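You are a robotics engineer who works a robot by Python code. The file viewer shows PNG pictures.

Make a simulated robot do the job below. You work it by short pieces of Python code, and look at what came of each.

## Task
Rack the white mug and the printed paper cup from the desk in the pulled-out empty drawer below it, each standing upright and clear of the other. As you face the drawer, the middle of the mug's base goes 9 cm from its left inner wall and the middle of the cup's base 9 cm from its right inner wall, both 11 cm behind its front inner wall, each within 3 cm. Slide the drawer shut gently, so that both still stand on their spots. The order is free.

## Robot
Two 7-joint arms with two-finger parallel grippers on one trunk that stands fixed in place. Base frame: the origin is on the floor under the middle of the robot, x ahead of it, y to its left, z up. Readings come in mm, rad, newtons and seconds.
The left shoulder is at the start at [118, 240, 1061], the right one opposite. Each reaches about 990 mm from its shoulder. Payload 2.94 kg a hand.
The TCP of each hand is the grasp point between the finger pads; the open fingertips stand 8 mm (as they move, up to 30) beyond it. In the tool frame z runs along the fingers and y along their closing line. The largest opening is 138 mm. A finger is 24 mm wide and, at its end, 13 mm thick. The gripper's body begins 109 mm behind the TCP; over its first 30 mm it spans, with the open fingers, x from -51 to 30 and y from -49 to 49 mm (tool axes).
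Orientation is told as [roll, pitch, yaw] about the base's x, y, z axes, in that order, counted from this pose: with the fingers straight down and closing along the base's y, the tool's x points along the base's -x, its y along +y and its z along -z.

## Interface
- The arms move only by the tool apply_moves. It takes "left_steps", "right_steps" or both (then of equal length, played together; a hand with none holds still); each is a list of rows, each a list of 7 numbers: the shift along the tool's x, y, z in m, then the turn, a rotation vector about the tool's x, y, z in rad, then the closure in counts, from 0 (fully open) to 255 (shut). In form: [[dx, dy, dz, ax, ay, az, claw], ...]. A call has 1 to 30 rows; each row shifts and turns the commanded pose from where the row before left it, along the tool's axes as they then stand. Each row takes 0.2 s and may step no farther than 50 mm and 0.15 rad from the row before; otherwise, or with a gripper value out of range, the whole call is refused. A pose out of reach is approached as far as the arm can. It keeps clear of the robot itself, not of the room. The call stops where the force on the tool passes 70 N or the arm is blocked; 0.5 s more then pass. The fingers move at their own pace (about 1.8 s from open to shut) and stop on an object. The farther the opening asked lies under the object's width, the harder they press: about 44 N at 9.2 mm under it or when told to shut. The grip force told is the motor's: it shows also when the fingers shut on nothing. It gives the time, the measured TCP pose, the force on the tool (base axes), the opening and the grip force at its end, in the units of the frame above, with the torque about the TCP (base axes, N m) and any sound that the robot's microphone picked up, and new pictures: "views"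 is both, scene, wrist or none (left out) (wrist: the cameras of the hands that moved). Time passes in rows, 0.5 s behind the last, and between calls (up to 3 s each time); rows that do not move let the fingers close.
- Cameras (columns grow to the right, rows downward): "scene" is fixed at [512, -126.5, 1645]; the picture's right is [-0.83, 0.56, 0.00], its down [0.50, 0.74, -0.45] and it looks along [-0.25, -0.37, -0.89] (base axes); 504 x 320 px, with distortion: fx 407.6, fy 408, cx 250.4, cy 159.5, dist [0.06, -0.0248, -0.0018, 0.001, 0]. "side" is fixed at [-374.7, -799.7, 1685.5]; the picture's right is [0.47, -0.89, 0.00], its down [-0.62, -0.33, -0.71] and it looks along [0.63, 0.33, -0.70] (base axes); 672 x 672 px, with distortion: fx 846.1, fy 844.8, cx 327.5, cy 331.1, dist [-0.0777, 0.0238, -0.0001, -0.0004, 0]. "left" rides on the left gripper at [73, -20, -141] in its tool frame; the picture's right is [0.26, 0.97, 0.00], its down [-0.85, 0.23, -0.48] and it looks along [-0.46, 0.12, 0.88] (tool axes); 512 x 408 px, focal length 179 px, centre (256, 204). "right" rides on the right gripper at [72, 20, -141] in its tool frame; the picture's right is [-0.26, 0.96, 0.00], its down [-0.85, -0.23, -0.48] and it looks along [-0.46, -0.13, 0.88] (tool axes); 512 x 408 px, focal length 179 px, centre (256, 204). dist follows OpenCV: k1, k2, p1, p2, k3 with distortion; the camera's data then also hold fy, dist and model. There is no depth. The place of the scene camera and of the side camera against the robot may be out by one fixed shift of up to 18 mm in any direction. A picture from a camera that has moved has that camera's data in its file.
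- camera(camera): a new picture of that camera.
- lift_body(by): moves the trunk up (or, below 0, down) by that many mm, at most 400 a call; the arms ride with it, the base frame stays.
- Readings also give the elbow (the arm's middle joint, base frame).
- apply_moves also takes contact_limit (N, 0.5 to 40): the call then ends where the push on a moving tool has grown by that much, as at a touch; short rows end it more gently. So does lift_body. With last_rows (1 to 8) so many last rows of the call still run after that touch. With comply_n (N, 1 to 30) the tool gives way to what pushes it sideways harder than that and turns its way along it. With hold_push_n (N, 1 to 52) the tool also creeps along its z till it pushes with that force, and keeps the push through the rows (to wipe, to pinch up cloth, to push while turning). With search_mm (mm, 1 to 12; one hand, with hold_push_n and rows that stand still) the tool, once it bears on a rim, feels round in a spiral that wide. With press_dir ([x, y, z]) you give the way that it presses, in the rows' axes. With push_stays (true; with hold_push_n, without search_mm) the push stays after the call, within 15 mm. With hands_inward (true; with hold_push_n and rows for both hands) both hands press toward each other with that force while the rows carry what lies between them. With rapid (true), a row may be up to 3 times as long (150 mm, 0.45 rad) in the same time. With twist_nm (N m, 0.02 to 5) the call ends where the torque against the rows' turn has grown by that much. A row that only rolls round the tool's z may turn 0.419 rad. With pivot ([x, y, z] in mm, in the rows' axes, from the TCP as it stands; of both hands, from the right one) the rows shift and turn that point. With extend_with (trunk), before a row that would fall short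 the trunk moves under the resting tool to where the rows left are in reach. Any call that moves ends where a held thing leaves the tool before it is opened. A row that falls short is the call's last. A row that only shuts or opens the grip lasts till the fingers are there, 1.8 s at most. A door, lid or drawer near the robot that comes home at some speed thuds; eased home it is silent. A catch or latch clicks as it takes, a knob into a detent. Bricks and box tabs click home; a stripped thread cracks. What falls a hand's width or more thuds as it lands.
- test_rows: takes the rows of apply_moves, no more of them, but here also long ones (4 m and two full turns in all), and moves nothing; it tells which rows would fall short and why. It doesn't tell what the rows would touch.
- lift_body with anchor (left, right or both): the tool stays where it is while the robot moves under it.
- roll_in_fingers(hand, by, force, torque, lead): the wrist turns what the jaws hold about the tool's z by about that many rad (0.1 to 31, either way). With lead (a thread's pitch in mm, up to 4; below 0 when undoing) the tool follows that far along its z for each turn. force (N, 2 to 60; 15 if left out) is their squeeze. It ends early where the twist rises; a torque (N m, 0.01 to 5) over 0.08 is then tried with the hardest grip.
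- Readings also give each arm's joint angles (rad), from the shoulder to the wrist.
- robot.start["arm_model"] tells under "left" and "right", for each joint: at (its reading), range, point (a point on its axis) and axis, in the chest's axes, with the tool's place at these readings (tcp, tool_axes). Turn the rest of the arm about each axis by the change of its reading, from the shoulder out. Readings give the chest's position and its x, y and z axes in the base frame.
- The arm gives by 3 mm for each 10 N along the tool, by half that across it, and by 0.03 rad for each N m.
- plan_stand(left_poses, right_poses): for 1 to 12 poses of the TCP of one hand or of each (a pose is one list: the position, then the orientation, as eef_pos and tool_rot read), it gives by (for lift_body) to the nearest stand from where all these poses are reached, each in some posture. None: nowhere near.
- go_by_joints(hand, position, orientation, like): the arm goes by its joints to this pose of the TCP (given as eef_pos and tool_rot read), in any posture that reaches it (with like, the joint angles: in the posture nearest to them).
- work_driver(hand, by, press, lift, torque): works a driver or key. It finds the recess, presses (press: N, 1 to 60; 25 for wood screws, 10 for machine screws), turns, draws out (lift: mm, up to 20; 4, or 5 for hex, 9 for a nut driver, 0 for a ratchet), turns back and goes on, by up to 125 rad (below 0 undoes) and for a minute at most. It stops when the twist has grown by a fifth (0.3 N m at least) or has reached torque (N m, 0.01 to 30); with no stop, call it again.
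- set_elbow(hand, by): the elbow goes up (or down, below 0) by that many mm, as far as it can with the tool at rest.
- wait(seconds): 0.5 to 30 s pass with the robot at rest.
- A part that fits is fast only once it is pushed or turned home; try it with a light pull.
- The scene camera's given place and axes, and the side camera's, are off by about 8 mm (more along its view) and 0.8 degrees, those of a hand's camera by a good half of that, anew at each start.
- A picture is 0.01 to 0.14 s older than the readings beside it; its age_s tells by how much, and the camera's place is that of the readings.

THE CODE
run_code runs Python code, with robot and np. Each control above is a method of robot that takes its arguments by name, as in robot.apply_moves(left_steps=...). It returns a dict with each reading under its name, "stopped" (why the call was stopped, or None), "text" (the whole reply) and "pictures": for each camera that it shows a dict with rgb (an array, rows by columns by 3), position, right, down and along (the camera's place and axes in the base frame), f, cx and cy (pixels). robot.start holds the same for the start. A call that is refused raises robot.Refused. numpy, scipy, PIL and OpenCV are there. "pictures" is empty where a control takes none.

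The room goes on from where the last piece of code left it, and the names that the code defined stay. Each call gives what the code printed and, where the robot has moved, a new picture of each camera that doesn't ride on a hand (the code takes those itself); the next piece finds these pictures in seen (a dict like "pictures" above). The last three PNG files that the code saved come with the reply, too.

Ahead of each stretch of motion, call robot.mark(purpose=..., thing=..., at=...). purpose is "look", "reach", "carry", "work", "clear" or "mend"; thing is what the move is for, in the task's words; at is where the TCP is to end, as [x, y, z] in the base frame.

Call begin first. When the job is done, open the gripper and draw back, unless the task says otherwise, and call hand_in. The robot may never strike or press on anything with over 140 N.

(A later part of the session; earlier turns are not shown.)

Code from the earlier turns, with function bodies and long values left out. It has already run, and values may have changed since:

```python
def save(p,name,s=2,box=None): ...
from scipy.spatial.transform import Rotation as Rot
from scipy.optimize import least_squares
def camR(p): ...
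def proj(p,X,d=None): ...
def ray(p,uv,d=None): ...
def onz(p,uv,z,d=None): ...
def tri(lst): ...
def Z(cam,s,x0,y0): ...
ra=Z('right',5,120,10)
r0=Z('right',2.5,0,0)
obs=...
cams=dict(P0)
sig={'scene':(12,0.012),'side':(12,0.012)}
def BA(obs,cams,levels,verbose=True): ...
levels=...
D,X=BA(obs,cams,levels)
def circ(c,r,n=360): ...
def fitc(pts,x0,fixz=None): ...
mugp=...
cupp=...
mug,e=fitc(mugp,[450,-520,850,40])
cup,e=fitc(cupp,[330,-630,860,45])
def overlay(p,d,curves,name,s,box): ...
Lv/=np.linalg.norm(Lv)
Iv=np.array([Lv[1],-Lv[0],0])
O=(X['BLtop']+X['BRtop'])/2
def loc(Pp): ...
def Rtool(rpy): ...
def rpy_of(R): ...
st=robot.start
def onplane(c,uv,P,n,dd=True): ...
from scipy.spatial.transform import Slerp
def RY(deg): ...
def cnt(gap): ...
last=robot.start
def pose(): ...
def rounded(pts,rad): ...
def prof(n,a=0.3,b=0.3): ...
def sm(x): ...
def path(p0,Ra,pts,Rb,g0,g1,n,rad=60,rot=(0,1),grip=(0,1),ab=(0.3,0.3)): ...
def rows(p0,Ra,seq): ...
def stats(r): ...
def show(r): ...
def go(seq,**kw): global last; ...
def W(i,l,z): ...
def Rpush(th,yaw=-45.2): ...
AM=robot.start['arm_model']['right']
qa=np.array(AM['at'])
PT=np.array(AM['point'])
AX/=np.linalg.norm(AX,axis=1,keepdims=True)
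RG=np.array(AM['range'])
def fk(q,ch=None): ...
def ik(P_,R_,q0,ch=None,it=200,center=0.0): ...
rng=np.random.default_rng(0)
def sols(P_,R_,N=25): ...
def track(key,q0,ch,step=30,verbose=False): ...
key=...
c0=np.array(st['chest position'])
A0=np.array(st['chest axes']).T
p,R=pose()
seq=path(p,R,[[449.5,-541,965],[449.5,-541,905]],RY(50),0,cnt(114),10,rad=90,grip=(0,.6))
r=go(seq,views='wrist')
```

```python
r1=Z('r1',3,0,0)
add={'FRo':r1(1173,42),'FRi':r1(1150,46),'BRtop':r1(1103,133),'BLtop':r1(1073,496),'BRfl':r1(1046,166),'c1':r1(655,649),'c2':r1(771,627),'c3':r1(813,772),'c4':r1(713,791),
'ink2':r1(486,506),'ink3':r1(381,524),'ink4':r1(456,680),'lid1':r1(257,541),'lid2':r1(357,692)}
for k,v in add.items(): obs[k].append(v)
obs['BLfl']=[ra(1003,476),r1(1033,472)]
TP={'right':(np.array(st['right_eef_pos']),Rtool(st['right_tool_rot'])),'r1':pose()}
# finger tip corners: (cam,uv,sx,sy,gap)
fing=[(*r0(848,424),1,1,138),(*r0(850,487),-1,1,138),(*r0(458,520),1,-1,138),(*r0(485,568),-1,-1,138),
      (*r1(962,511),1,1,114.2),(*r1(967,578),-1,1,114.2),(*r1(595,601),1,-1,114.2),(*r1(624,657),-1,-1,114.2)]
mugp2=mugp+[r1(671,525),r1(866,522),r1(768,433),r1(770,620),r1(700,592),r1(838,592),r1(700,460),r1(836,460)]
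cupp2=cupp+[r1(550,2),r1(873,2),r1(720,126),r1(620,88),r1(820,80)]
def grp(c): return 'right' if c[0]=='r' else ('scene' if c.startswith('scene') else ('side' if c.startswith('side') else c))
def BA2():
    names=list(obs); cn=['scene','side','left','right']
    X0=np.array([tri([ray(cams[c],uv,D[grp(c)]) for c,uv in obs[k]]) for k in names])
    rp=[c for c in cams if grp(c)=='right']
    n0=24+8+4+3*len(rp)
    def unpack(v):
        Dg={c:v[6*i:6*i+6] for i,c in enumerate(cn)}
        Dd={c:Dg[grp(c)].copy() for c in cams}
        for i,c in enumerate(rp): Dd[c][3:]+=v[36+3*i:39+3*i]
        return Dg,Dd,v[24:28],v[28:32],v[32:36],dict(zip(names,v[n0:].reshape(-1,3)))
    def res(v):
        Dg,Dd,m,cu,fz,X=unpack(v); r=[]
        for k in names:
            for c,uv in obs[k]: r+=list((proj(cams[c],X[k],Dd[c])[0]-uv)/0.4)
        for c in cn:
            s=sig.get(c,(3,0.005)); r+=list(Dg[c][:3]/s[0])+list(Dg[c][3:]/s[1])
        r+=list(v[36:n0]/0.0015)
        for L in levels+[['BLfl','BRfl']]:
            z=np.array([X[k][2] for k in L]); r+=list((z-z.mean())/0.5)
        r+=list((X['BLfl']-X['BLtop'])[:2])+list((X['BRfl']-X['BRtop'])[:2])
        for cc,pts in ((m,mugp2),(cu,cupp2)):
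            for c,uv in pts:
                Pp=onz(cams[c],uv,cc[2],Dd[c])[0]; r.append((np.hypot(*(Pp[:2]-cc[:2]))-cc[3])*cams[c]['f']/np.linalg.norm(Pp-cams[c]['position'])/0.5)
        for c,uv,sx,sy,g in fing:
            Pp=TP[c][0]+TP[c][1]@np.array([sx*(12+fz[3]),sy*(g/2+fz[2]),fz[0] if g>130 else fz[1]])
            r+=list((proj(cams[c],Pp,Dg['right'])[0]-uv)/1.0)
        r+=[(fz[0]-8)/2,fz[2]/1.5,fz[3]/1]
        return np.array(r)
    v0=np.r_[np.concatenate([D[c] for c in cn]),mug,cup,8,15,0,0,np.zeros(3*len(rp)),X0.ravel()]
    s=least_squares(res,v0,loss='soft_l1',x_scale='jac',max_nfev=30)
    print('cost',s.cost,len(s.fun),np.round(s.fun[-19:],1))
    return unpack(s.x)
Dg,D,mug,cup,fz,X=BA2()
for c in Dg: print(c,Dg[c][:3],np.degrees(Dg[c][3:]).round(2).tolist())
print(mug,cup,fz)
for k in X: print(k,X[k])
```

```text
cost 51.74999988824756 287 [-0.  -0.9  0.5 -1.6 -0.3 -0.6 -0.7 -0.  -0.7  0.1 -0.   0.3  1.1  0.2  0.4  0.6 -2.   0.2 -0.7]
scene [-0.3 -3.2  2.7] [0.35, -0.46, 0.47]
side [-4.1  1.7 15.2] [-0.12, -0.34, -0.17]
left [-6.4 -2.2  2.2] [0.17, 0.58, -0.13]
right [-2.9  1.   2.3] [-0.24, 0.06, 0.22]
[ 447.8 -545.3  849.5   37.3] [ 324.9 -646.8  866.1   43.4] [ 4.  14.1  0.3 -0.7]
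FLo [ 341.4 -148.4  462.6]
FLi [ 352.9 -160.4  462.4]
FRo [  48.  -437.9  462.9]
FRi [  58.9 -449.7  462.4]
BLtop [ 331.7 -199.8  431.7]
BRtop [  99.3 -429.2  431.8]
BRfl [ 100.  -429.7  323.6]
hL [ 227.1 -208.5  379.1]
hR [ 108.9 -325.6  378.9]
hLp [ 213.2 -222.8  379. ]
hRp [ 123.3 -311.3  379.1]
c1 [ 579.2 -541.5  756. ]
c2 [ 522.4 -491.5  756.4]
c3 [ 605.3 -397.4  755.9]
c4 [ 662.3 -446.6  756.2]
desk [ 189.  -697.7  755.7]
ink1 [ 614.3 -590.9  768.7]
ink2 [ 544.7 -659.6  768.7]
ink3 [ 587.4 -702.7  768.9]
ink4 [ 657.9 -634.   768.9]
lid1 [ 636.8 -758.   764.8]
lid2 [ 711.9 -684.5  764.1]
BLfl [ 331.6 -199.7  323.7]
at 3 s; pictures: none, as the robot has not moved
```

```python
def frame():
    global Lv,Iv,O,HW
    Lv=(X['FLo']-X['FRo']+X['BLtop']-X['BRtop']);Lv[2]=0;Lv/=np.linalg.norm(Lv); Iv=np.array([Lv[1],-Lv[0],0])
    O=(X['BLtop']+X['BRtop'])/2;O[2]=0; HW=np.linalg.norm(X['BLtop']-X['BRtop'])/2
    print(np.degrees(np.arctan2(Iv[1],Iv[0])),O,HW,loc(X['desk']))
frame()
robot.mark(purpose="reach",thing="white mug",at=[448,-545,836])
last=robot.lift_body(by=240,anchor='both'); print(last['text'])
p,R=pose()
key=[([448,-545,836],RY(50)),([448,-545,865],RY(50)),(W(165,50,865),RY(40)),(W(120,75,700),RY(20)),(W(110,75,395),RY(15)),(W(110,75,520),RY(15)),(W(150,-100,920),RY(45)),([325,-647,920],RY(45)),([325,-647,860],RY(45)),(W(165,-120,885),RY(45)),(W(110,-75,650),RY(45)),(W(110,-75,420),RY(45)),(W(110,-75,520),RY(45)),(W(-70,-30,440),Rpush(20)),(W(345,-30,430),Rpush(55))]
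print(robot.test_rows(right_steps=rows(p,R,[(np.array(a,float),b,50) for a,b in key]))['text'])
```

```text
-45.38479431677492 [ 215.5 -314.5    0. ] 163.26707486560207 [[ 254.1 -288.   755.7]]
time_s: 6.8
left_eef_pos: [508.0, -37.7, 1067.2]
left_tool_rot: [-0.001, 0.001, 0.002]
left_wrist_force: [-0.2, 0.6, 0.3]
left_ft_torque: [0.0, -0.02, 0.01]
left_finger_gap: 138.0
left_finger_force: 0.0
left_joint angles: [1.518, 0.531, -1.169, 1.471, -1.595, 1.658, -1.906]
left_elbow: [426.9, 297.6, 1295.8]
right_eef_pos: [448.0, -540.5, 904.8]
right_tool_rot: [0.003, 0.003, 0.87]
right_wrist_force: [0.2, 0.8, 0.2]
right_ft_torque: [0.02, 0.03, 0.0]
right_finger_gap: 114.2
right_finger_force: 0.1
right_joint angles: [0.757, 1.649, -1.145, 1.96, 1.522, -1.105, -0.342]
right_elbow: [136.0, -610.3, 1319.5]
trunk travel left (down, up): [-452.0, 283.0]
chest position: [12.9, -0.5, 1279.4]
chest axes: [[0.9994, 0.0, -0.0346], [0.0, 1.0, 0.0004], [0.0346, -0.0004, 0.9994]]
right hand would fall short: row 15 (row 15: joint 7 at its end (1 is at the shoulder); short by 81.0 mm and 0.122 rad; the last pose is in reach with the trunk moved by -100.0 mm; with extend_with the robot looks for a place from which the rows are in reach)
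at 7 s; pictures: scene, side
```

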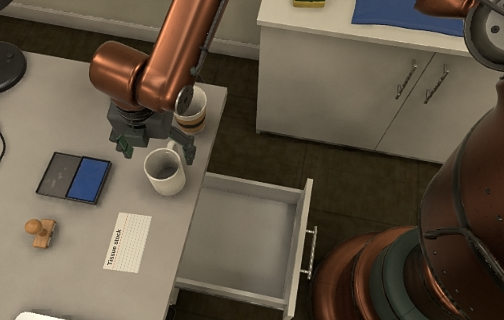

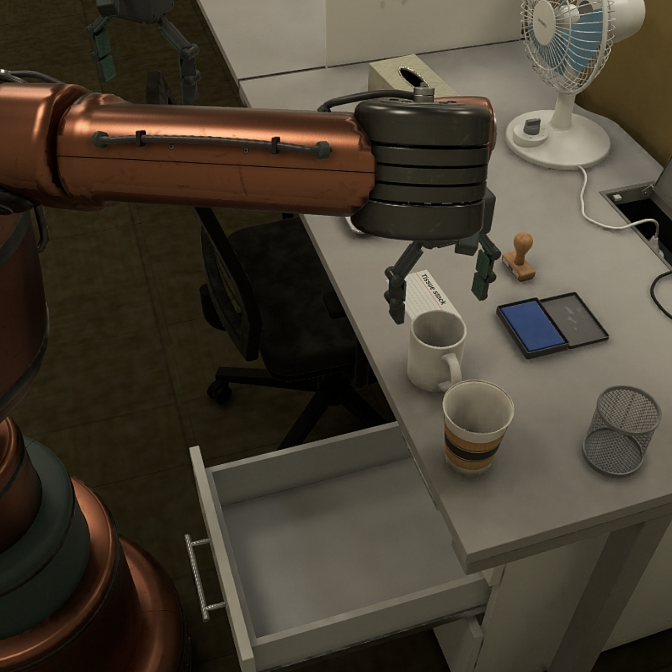

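```python
robot.mark(purpose="reach",thing="white mug",at=[448,-544.5,834])
p,R=pose()
seq=path(p,R,[[448,-544.5,880],[448,-544.5,834]],RY(50),cnt(114),cnt(104),5,rad=20,grip=(.6,1))
seq+=[(seq[-1][0],seq[-1][1],cnt(73))]*2
r=go(seq,views='wrist')
cams_g=r['pictures']['right']
overlay(cams_g,Dg['right'],[(circ(mug[:3],mug[3],60),'red')],'r2.png',2.5,(0,0,512,408))
```

```text
rows (7, np.float64(19.4), np.float64(0.002))
stopped None
time_s 9.2
right_eef_pos [449.2, -545.2, 835.9]
right_tool_rot [-0.003, 0.002, 0.868]
right_wrist_force [-0.2, -0.3, -1.0]
right_ft_torque [0.02, 0.04, -0.02]
right_finger_gap 77.6
right_finger_force 17.8
right_joint angles [0.681, 1.545, -1.185, 1.869, 1.419, -1.018, -0.333]
right_elbow [148.0, -611.1, 1279.5]
chest position [13.0, -0.5, 1279.4]
["right joints allow a turn about the tool's z of: [3.316, -2.618]"]
at 9 s; pictures: scene, side, r2.png
```

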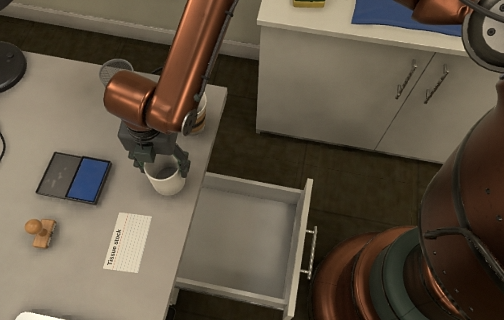

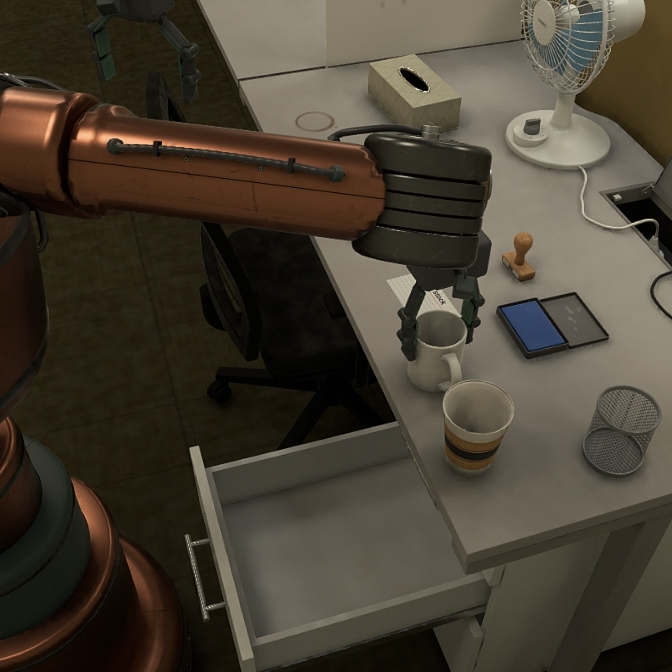

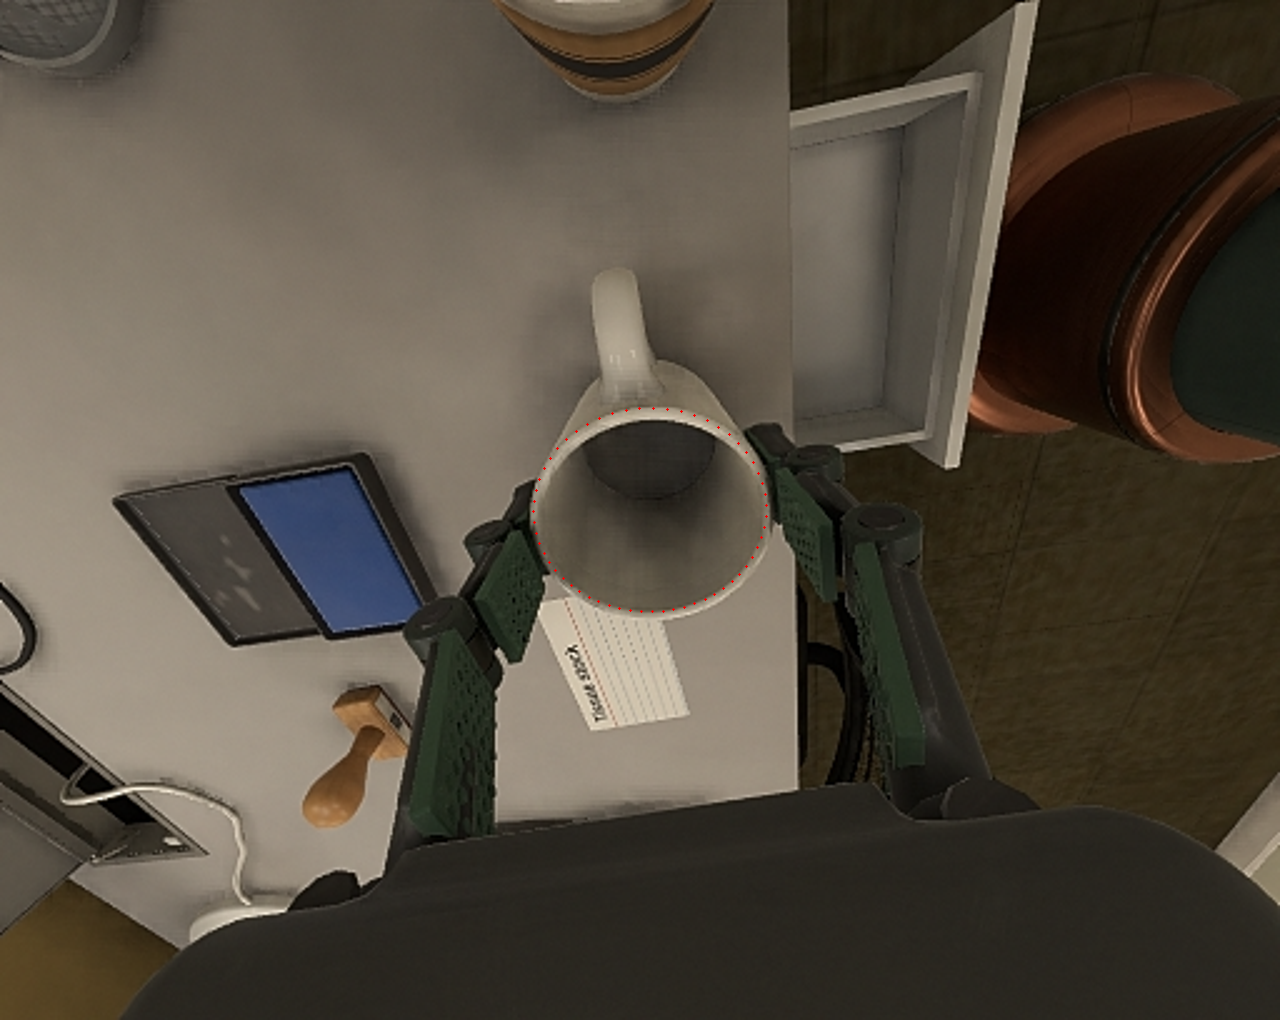

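```python
def armpts(q,ch=None):
    p,R,pts,axs=fk(q,ch)
    w5=pts[4]+axs[4]*((pts[5]-pts[4])@axs[4])   # forearm end
    e5=pts[4]+axs[4]*((pts[3]-pts[4])@axs[4])
    S=[(e5+(w5-e5)*t,48) for t in np.linspace(0,1,10)]+[(pts[5],55),(pts[3],75),(p-R[:,2]*150,65),(p+R@[72,20,-141],35)]
    return S
def deskclear(q,ch=None):
    best=1e9
    for P_,r_ in armpts(q,ch):
        i,l,z=loc(P_)[0]; d=np.hypot(max(254-i,0),max(z-756,690-z,0))-r_; best=min(best,d)
    return best
def simulate(seq,q=None,ch=None):
    q=np.array(last['right_joint angles']) if q is None else q; cl=[]
    for P_,R_,g in seq:
        q,e=ik(P_,R_,q,ch,it=40); cl.append(round(deskclear(q,ch)))
    print('clear',cl,'q',np.round(q,2).tolist(),'err',round(e*300,1)); return q
p,R=pose()
mugspot=W(110,HW-90,0)
seq=path(p,R,[[p[0],p[1],880],W(135,45,880),W(110,HW-90,700),W(110,HW-90,432)],RY(15),cnt(70),cnt(70),22,rad=[35,70,80],rot=(.12,.75),ab=(.25,.3))
print(np.array([loc(s[0])[0] for s in seq]).T)
simulate(seq); print(stats(rows(p,R,seq)),robot.test_rows(right_steps=rows(p,R,seq))['text'])
```

```text
[[328.4 328.2 322.  295.6 259.3 220.7 182.1 148.1 129.  122.5 117.4 113.6 111.2 110.1 110.  110.  110.  110.  110.  110.  110.  110. ]
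 [  4.4   4.4   5.7  11.2  18.9  27.   35.3  44.6  52.9  59.2  64.9  69.2  71.9  73.2  73.3  73.3  73.3  73.3  73.3  73.3  73.3  73.3]
 [838.3 849.  868.6 880.  880.  880.  878.1 861.3 828.2 789.7 750.9 711.7 672.3 632.8 593.2 553.7 516.3 483.8 458.7 442.1 433.8 432. ]]
clear [167, 178, 198, 209, 209, 211, 216, 212, 190, 161, 134, 111, 93, 81, 79, 79, 81, 89, 89, 89, 89, 89] q [0.36, 0.64, -1.4, 1.11, 0.72, -0.64, 0.66] err 0.0
(22, np.float64(39.6), np.float64(0.072)) every row is in reach
at 9 s; pictures: scene, side
```

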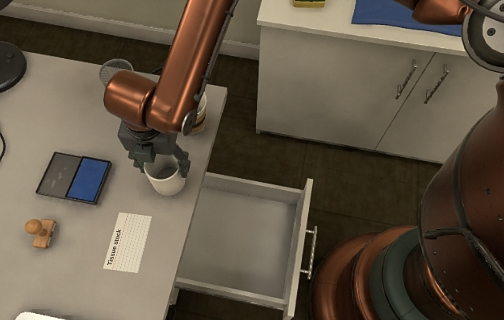

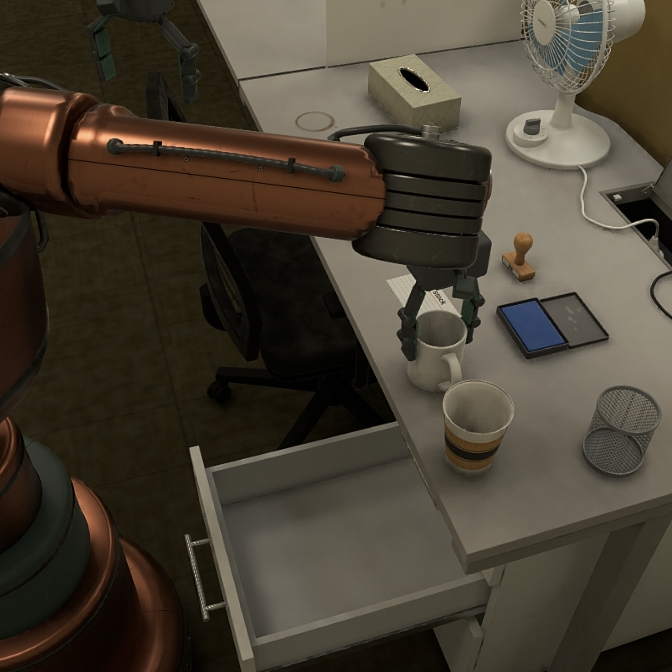

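```python
robot.mark(purpose="carry",thing="white mug",at=W(110,HW-90,402).tolist())
zg_mug=p[2]
r=go([(p,R,cnt(70))]+seq,views='wrist')
cams['r3']=r['pictures']['right']
save(cams['r3'],'r3.png',3)
```

```text
rows (23, np.float64(39.6), np.float64(0.072))
stopped None
time_s 14.6
right_eef_pos [346.6, -337.7, 431.1]
right_tool_rot [0.006, -0.001, 0.271]
right_wrist_force [0.3, -0.5, -2.9]
right_ft_torque [-0.03, -0.03, -0.03]
right_finger_gap 77.6
right_finger_force 33.7
right_joint angles [0.358, 0.627, -1.396, 1.1, 0.73, -0.639, 0.637]
right_elbow [161.5, -435.2, 978.1]
chest position [12.4, -0.2, 1281.8]
["right joints allow a turn about the tool's z of: [3.491, -6.109]"]
at 15 s; pictures: scene, side, r3.png
```

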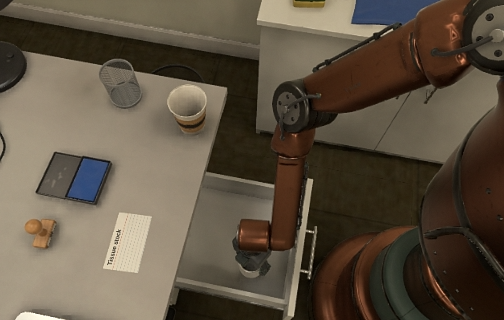

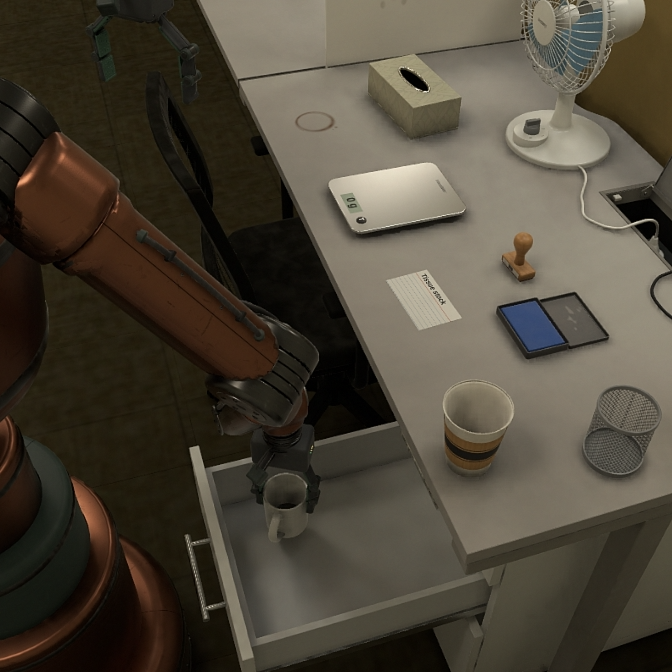

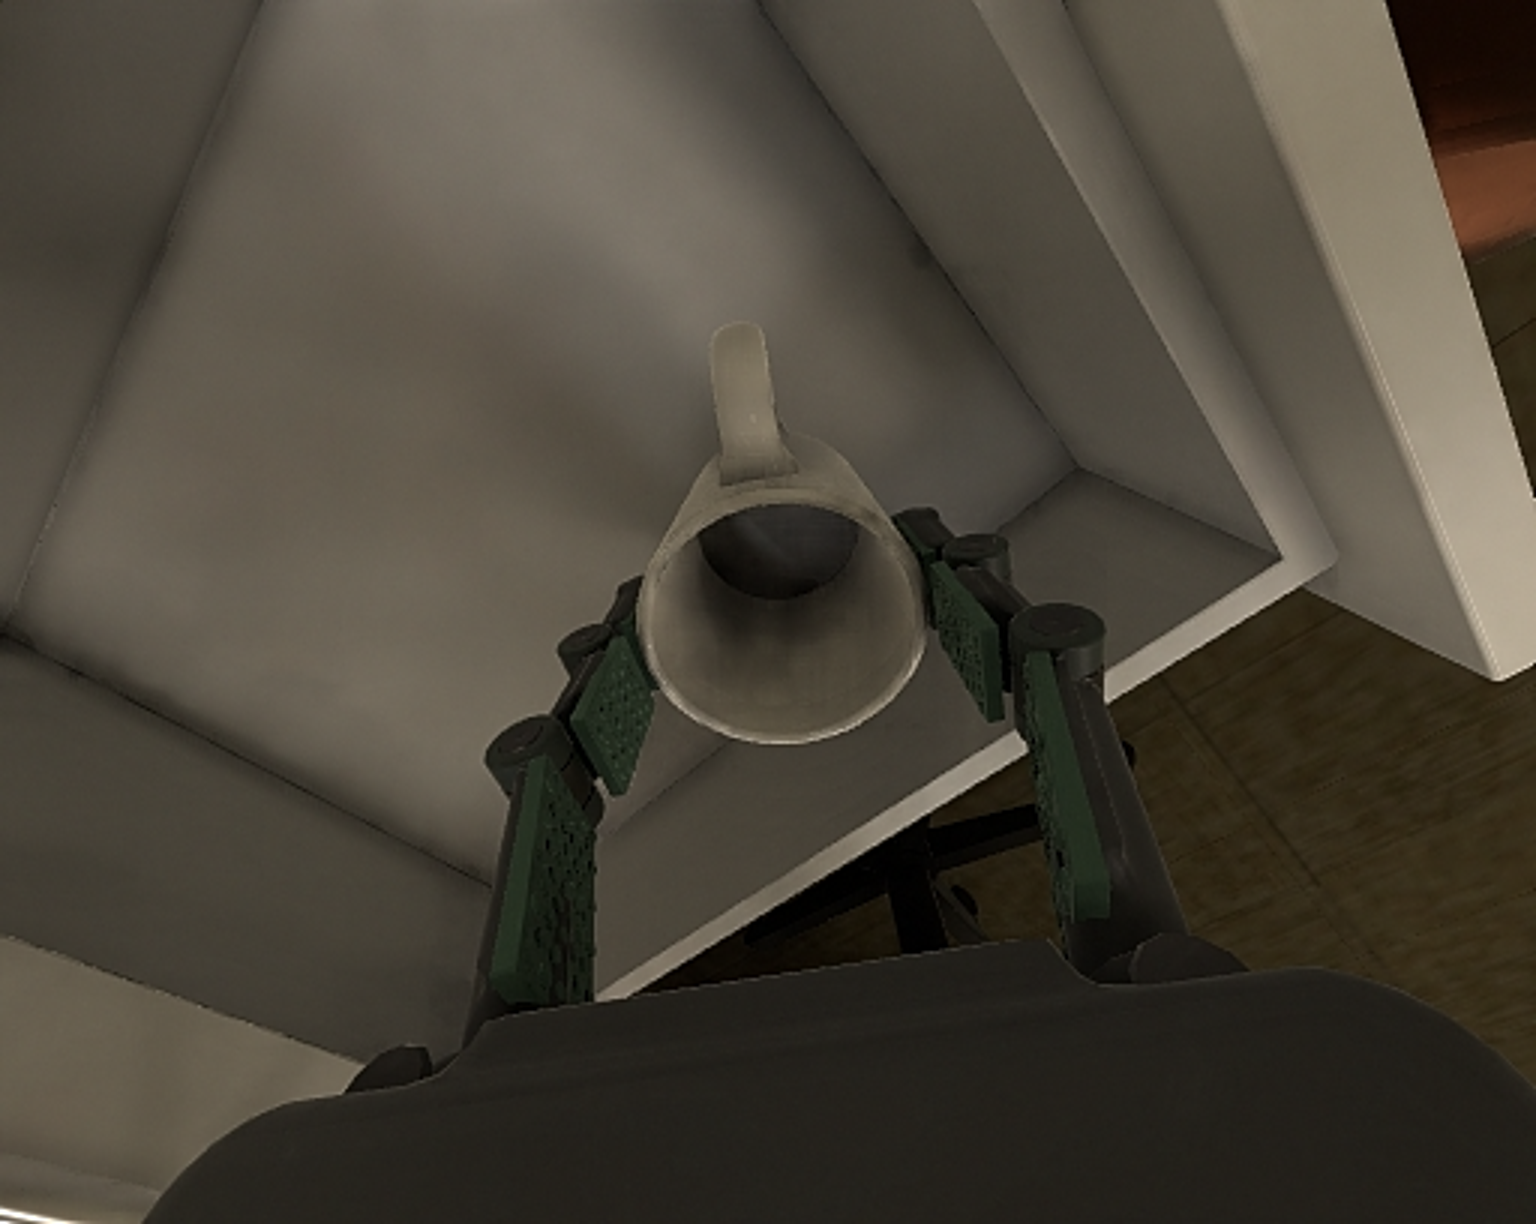

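```python
r3=Z('r3',3,0,0); cams['r2']=cams_g; r2=Z('r2',2.5,0,0)
for k,v in {'BLtop':r3(1282,558),'BLfl':r3(1079,467),'FLi':r3(1494,683)}.items(): obs[k].append(v)
for k,v in {'BLtop':r2(925,430),'BLfl':r2(884,406),'BRtop':r2(966,91),'BRfl':r2(905,125),'FLi':r2(945,469),'FLo':r2(959,466),'c3':r2(690,715),'c4':r2(591,730),'ink2':r2(349,466),'ink3':r2(239,488),'ink4':r2(332,633)}.items(): obs[k].append(v)
Dg,D,mug,cup,fz,X=BA2()
for c in Dg: print(c,Dg[c][:3],np.degrees(Dg[c][3:]).round(2).tolist())
print(mug,cup,fz)
frame()
for k in ['FLo','FRo','BLtop','BRtop','BLfl','BRfl','hL','hR','c1']: print(k,X[k],loc(X[k]))
print('tcp',loc(pose()[0]))
zf=X['BLfl'][2]
for uv in [r3(760,3),r3(940,262),r3(263,3),r3(100,400),r3(3,635),r3(492,887),r3(660,795)]: print(loc(onz(cams['r3'],uv[1],zf,D['r3'])))
```

```text
cost 62.61054878636031 321 [ 0.  -0.8  0.5 -1.5 -0.5 -0.8 -0.9 -0.2 -0.8  0.3 -0.1  0.5  1.1  0.   0.3  0.5 -1.7 -0.1 -0.8]
scene [ 0.1 -2.8 -0.4] [0.37, -0.5, 0.76]
side [-0.3  0.7  9.1] [0.01, -0.08, -0.06]
left [-3.5 -2.   1.9] [0.07, 0.35, -0.01]
right [-3.3  1.3  3.9] [-0.44, -0.09, 0.35]
[ 448.4 -544.5  846.8   37.5] [ 325.4 -647.1  863.5   43.6] [ 4.7 14.7 -0.1 -0.8]
-45.08248799387065 [ 212.2 -312.6    0. ] 164.26523579486346 [[ 257.  -289.4  752.1]]
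FLo [ 338.5 -145.2  457.4] [[-29.4 207.5 457.4]]
FRo [  44.4 -437.9  457.9] [[ -29.8 -207.3  457.9]]
BLtop [ 328.4 -196.4  427.2] [[ -0.2 164.3 427.2]]
BRtop [  96.1 -428.7  426.9] [[   0.2 -164.3  426.9]]
BLfl [ 328.  -196.8  316.9] [[ -0.3 163.7 316.9]]
BRfl [  96.1 -429.   317. ] [[   0.5 -164.4  317. ]]
hL [ 223.5 -205.9  373.6] [[-67.6  83.3 373.6]]
hR [ 105.  -324.3  373.4] [[-67.4 -84.2 373.4]]
c1 [ 580.1 -540.1  752.3] [[420.9  99.8 752.3]]
tcp [[112.7  77.4 431.1]]
[[ -1.1 -48.5 316.9]]
[[ -1.2  52.4 316.9]]
[[ 116.6 -163.1  316.9]]
[[ 291.6 -162.4  316.9]]
[[ 460.8 -161.9  316.9]]
[[457.2 138.2 316.9]]
[[299.9 163.7 316.9]]
at 15 s; pictures: none, as the robot has not moved
```

```python
tgt=W(110,HW-90,400)
robot.mark(purpose="carry",thing="white mug",at=tgt.tolist())
p,R=pose()
zs=[426,421,416,411,407,404,401.5,399,396.5,394,391.5]
seq=[(np.r_[p[:2]+(tgt[:2]-p[:2])*min(1,(i+1)/4),z],RY(15),cnt(70)) for i,z in enumerate(zs)]
r=go(seq,contact_limit=3.5,views='wrist')
save(r['pictures']['right'],'r4.png',2)
```

```text
rows (11, np.float64(5.2), np.float64(0.011))
stopped stopped in row 11 (right hand): the force on the tool changed by as much as was asked; the commanded pose now lies on the row's line, as far along as the tool got
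time_s 17.3
right_eef_pos [339.3, -340.4, 397.3]
right_tool_rot [-0.004, 0.002, 0.261]
right_wrist_force [-0.1, 0.0, -2.6]
right_ft_torque [0.02, 0.0, 0.0]
right_finger_gap 77.6
right_finger_force 33.9
right_joint angles [0.356, 0.515, -1.41, 0.892, 0.785, -0.557, 0.562]
right_elbow [161.0, -400.0, 956.7]
chest position [12.3, -0.2, 1281.7]
["right joints allow a turn about the tool's z of: [3.491, -5.76]", "stopped in row 11 (right hand): the force on the tool changed by as much as was asked; the commanded pose now lies on the row's line, as far along as the tool got"]
at 17 s; pictures: scene, side, r4.png
```

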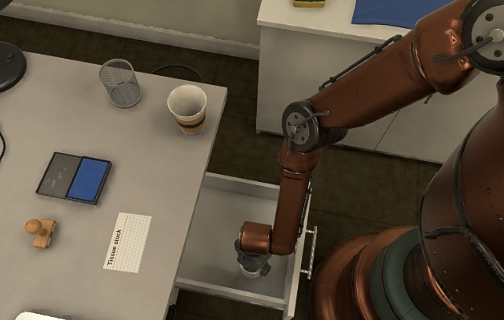

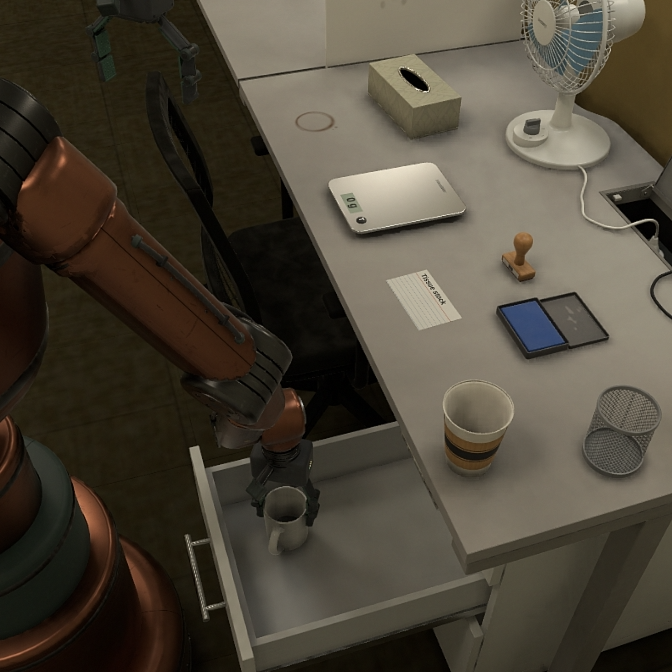

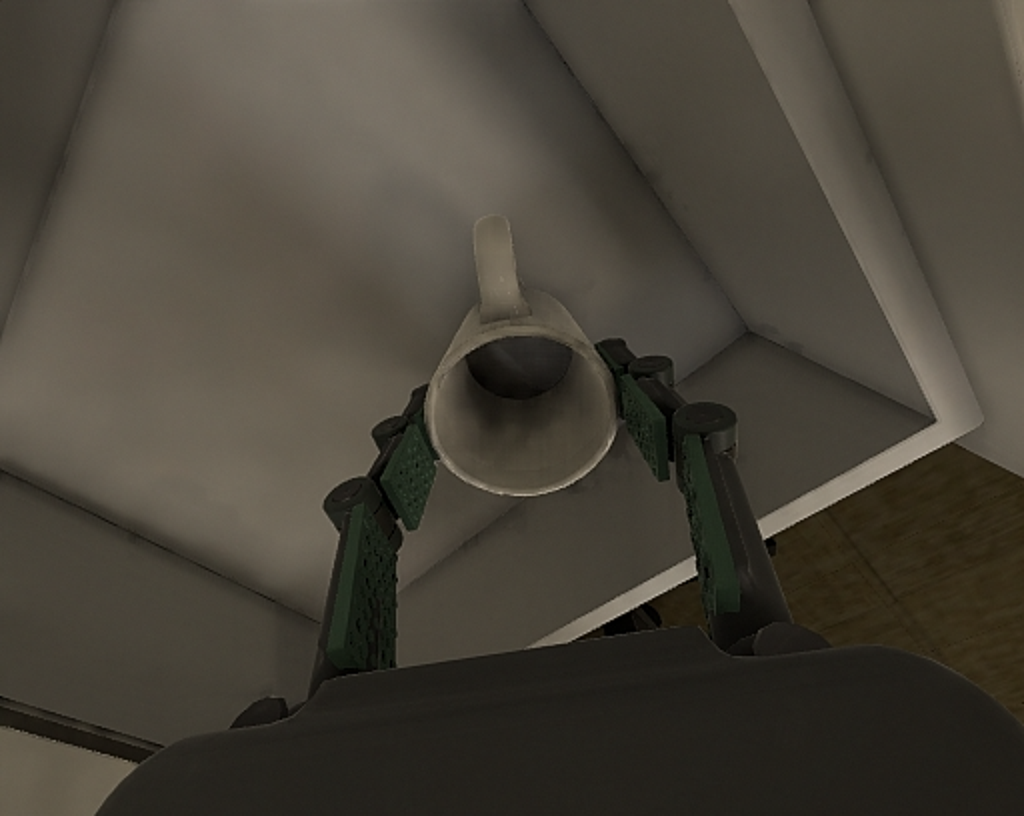

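```python
p,R=pose(); print(loc(p)); z_mug_touch=p[2]
robot.mark(purpose="clear",thing="white mug",at=[p[0],p[1],470])
p1=p-[0,0,1.0]
seq=[(p1,R,cnt(70)),(p1,R,cnt(104))]+path(p1,R,[[p[0],p[1],470]],R,cnt(104),cnt(108),4,ab=(.5,.3))
r=go(seq,views='wrist'); cams['r5']=r['pictures']['right']; save(cams['r5'],'r5.png',2.5)
p,R=pose()
seq=path(p,R,[W(110,72,680),W(135,-40,935),[cup[0],cup[1],945],[cup[0],cup[1],915]],RY(45),cnt(108),cnt(120),20,rad=[80,90,40],rot=(.15,.9))
print(np.array([loc(s[0])[0] for s in seq]).T); simulate(seq)
t=robot.test_rows(right_steps=rows(p,R,seq))['text']; print(t,stats(rows(p,R,seq)))
if r['stopped'] is None and t.startswith('every'):
    robot.mark(purpose="reach",thing="printed paper cup",at=[cup[0],cup[1],858])
    r=go(seq,views='wrist'); cams['r6']=r['pictures']['right']
    overlay(cams['r6'],Dg['right'],[(circ(cup[:3],cup[3],60),'red')],'r6.png',3,(0,0,512,408))
```

```text
[[109.4  70.3 397.3]]
rows (6, np.float64(28.5), np.float64(0.0))
stopped None
time_s 19.6
right_eef_pos [343.3, -342.2, 472.4]
right_tool_rot [-0.006, 0.0, 0.261]
right_wrist_force [-0.1, -0.2, 0.6]
right_ft_torque [-0.03, -0.01, 0.01]
right_finger_gap 108.3
right_finger_force 0.1
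right_joint angles [0.325, 0.737, -1.339, 1.319, 0.648, -0.756, 0.716]
right_elbow [150.1, -471.9, 996.7]
chest position [12.3, -0.0, 1281.8]
["right joints allow a turn about the tool's z of: [3.316, -5.236]"]
[[ 113.5  113.3  112.9  112.3  111.6  111.2  112.1  114.6  118.5  122.7  127.   137.2  161.7  197.5  236.5  271.8  299.8  314.5  316.7  316.7]
 [  71.9   71.9   71.9   71.9   71.9   70.8   64.1   51.6   33.9   14.9   -4.1  -25.8  -52.3  -79.6 -104.8 -127.4 -145.3 -154.6 -156.  -156.1]
 [ 474.9  486.2  508.7  542.1  584.   630.5  677.4  723.   766.8  810.   853.2  893.8  923.9  937.7  940.6  942.5  941.5  928.4  917.5  915. ]]
clear [87, 86, 80, 77, 78, 81, 94, 117, 146, 178, 213, 246, 266, 272, 270, 272, 271, 257, 247, 244] q [-0.67, 1.68, 0.23, 1.94, 1.55, -1.1, -0.56] err 0.0
every row is in reach (20, np.float64(47.4), np.float64(0.059))
rows (20, np.float64(47.4), np.float64(0.059))
stopped None
time_s 24.8
right_eef_pos [320.1, -647.6, 911.7]
right_tool_rot [0.005, -0.002, 0.781]
right_wrist_force [-0.3, -0.3, 0.5]
right_ft_torque [0.06, 0.04, 0.02]
right_finger_gap 118.4
right_finger_force 0.1
right_joint angles [-0.225, 2.011, -0.478, 1.97, 1.794, -0.745, -0.606]
right_elbow [64.6, -595.0, 1418.7]
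chest position [12.2, -0.2, 1281.9]
["right joints allow a turn about the tool's z of: [4.363, -2.269]"]
at 25 s; pictures: scene, side, r5.png, r6.png
```

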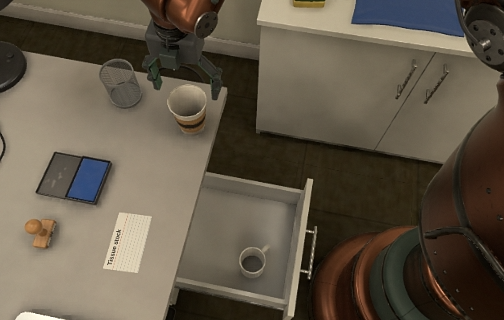

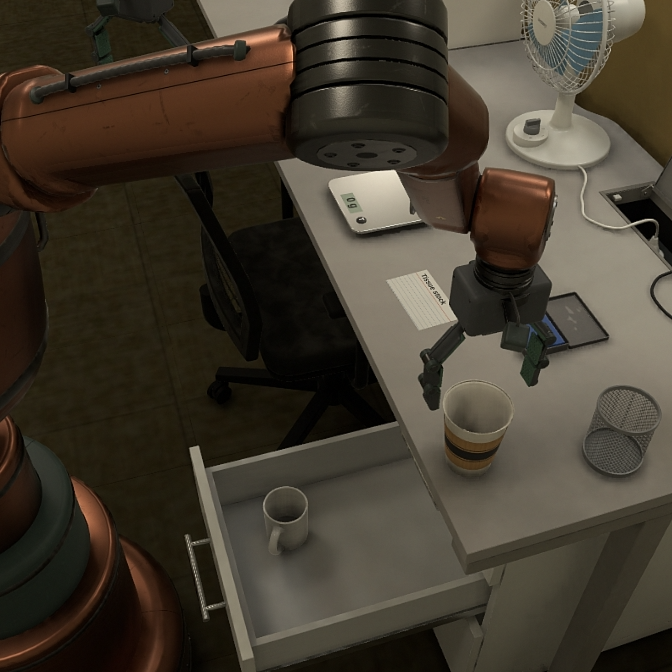

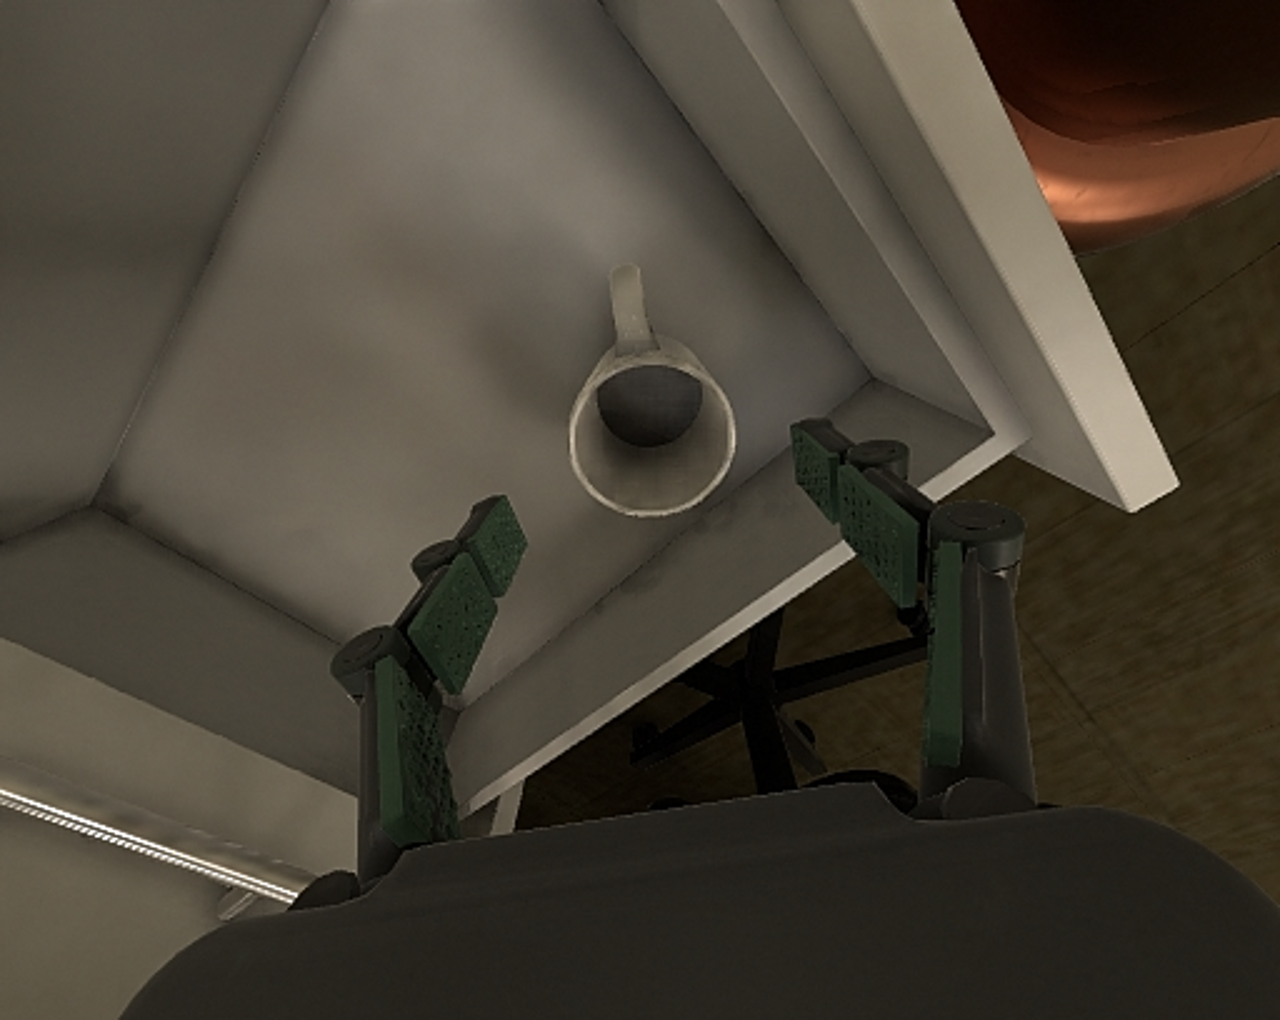

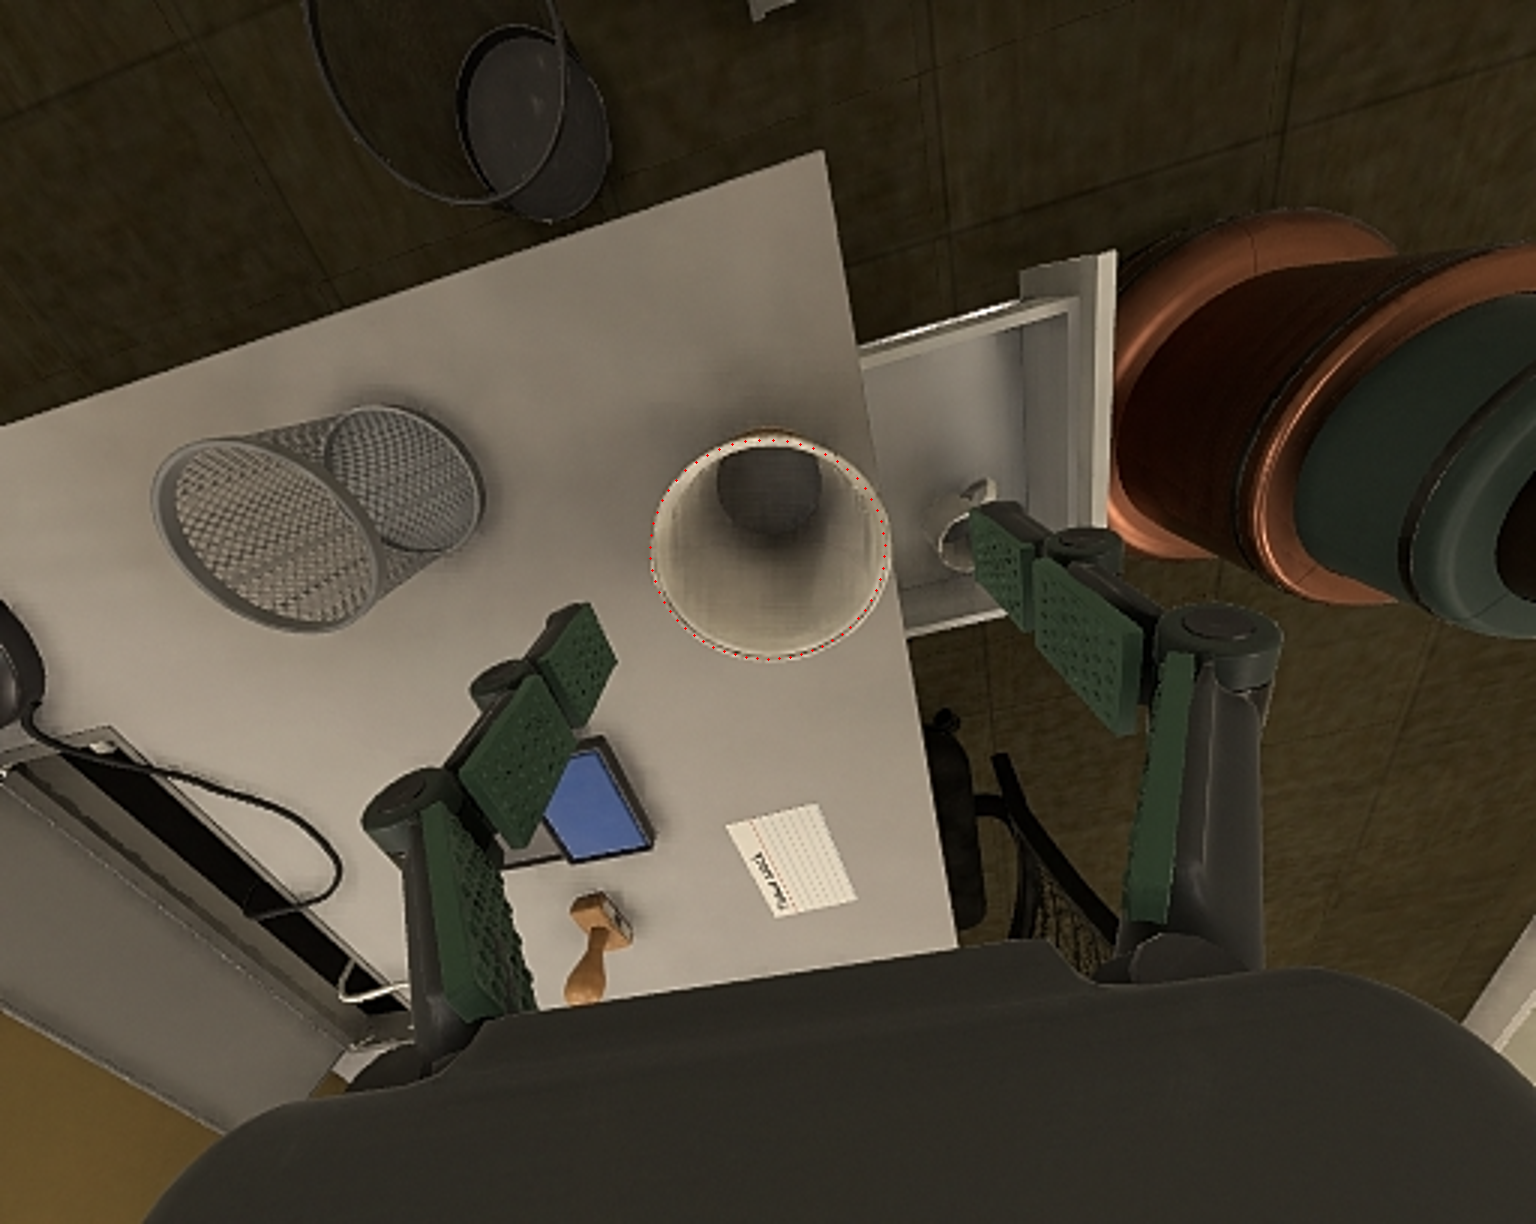

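```python
r5=Z('r5',2.5,0,0); D['r5']=Dg['right']
m5,e=fitc([r5(572,437),r5(733,437),r5(650,360),r5(652,514),r5(597,492),r5(710,490)],[340,-340,409,37.5],fixz=410); print('mug',loc([m5[0],m5[1],0]),m5[3],e, 'corner',loc(onz(cams['r5'],r5(994,433)[1],425,D['r5'])))
robot.mark(purpose="reach",thing="printed paper cup",at=[cup[0],cup[1],859])
p,R=pose()
tg=np.array([cup[0]-1.8,cup[1]-0.7,858])
seq=path(p,R,[[tg[0],tg[1],890],tg],RY(45),cnt(119),cnt(106),5,rad=15,grip=(.6,1))
r=go(seq,views='wrist'); cams['r7']=r['pictures']['right']
p,R=pose(); print('cup in tool',(cup[:3]-p)@R)
overlay(cams['r7'],Dg['right'],[(circ(cup[:3],cup[3],60),'red')],'r7.png',5,(140,120,400,320))
```

```text
mug [[109.5  72.3   0. ]] 37.59905962807911 [ 0.1 -0.  -0.   0.2 -0.2 -0. ] corner [[ -0.9 167.5 425. ]]
rows (5, np.float64(14.7), np.float64(0.002))
stopped None
time_s 26.2
right_eef_pos [324.3, -644.6, 857.4]
right_tool_rot [-0.003, -0.003, 0.791]
right_wrist_force [-0.9, 0.1, 0.9]
right_ft_torque [-0.02, 0.02, 0.0]
right_finger_gap 106.4
right_finger_force 0.1
right_joint angles [-0.204, 1.798, -0.464, 1.925, 1.559, -0.836, -0.52]
right_elbow [48.8, -615.9, 1347.9]
chest position [12.2, -0.3, 1281.9]
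["right joints allow a turn about the tool's z of: [3.491, -2.443]"]
cup in tool [ 1.  -2.5 -6.1]
at 26 s; pictures: scene, side, r7.png
```

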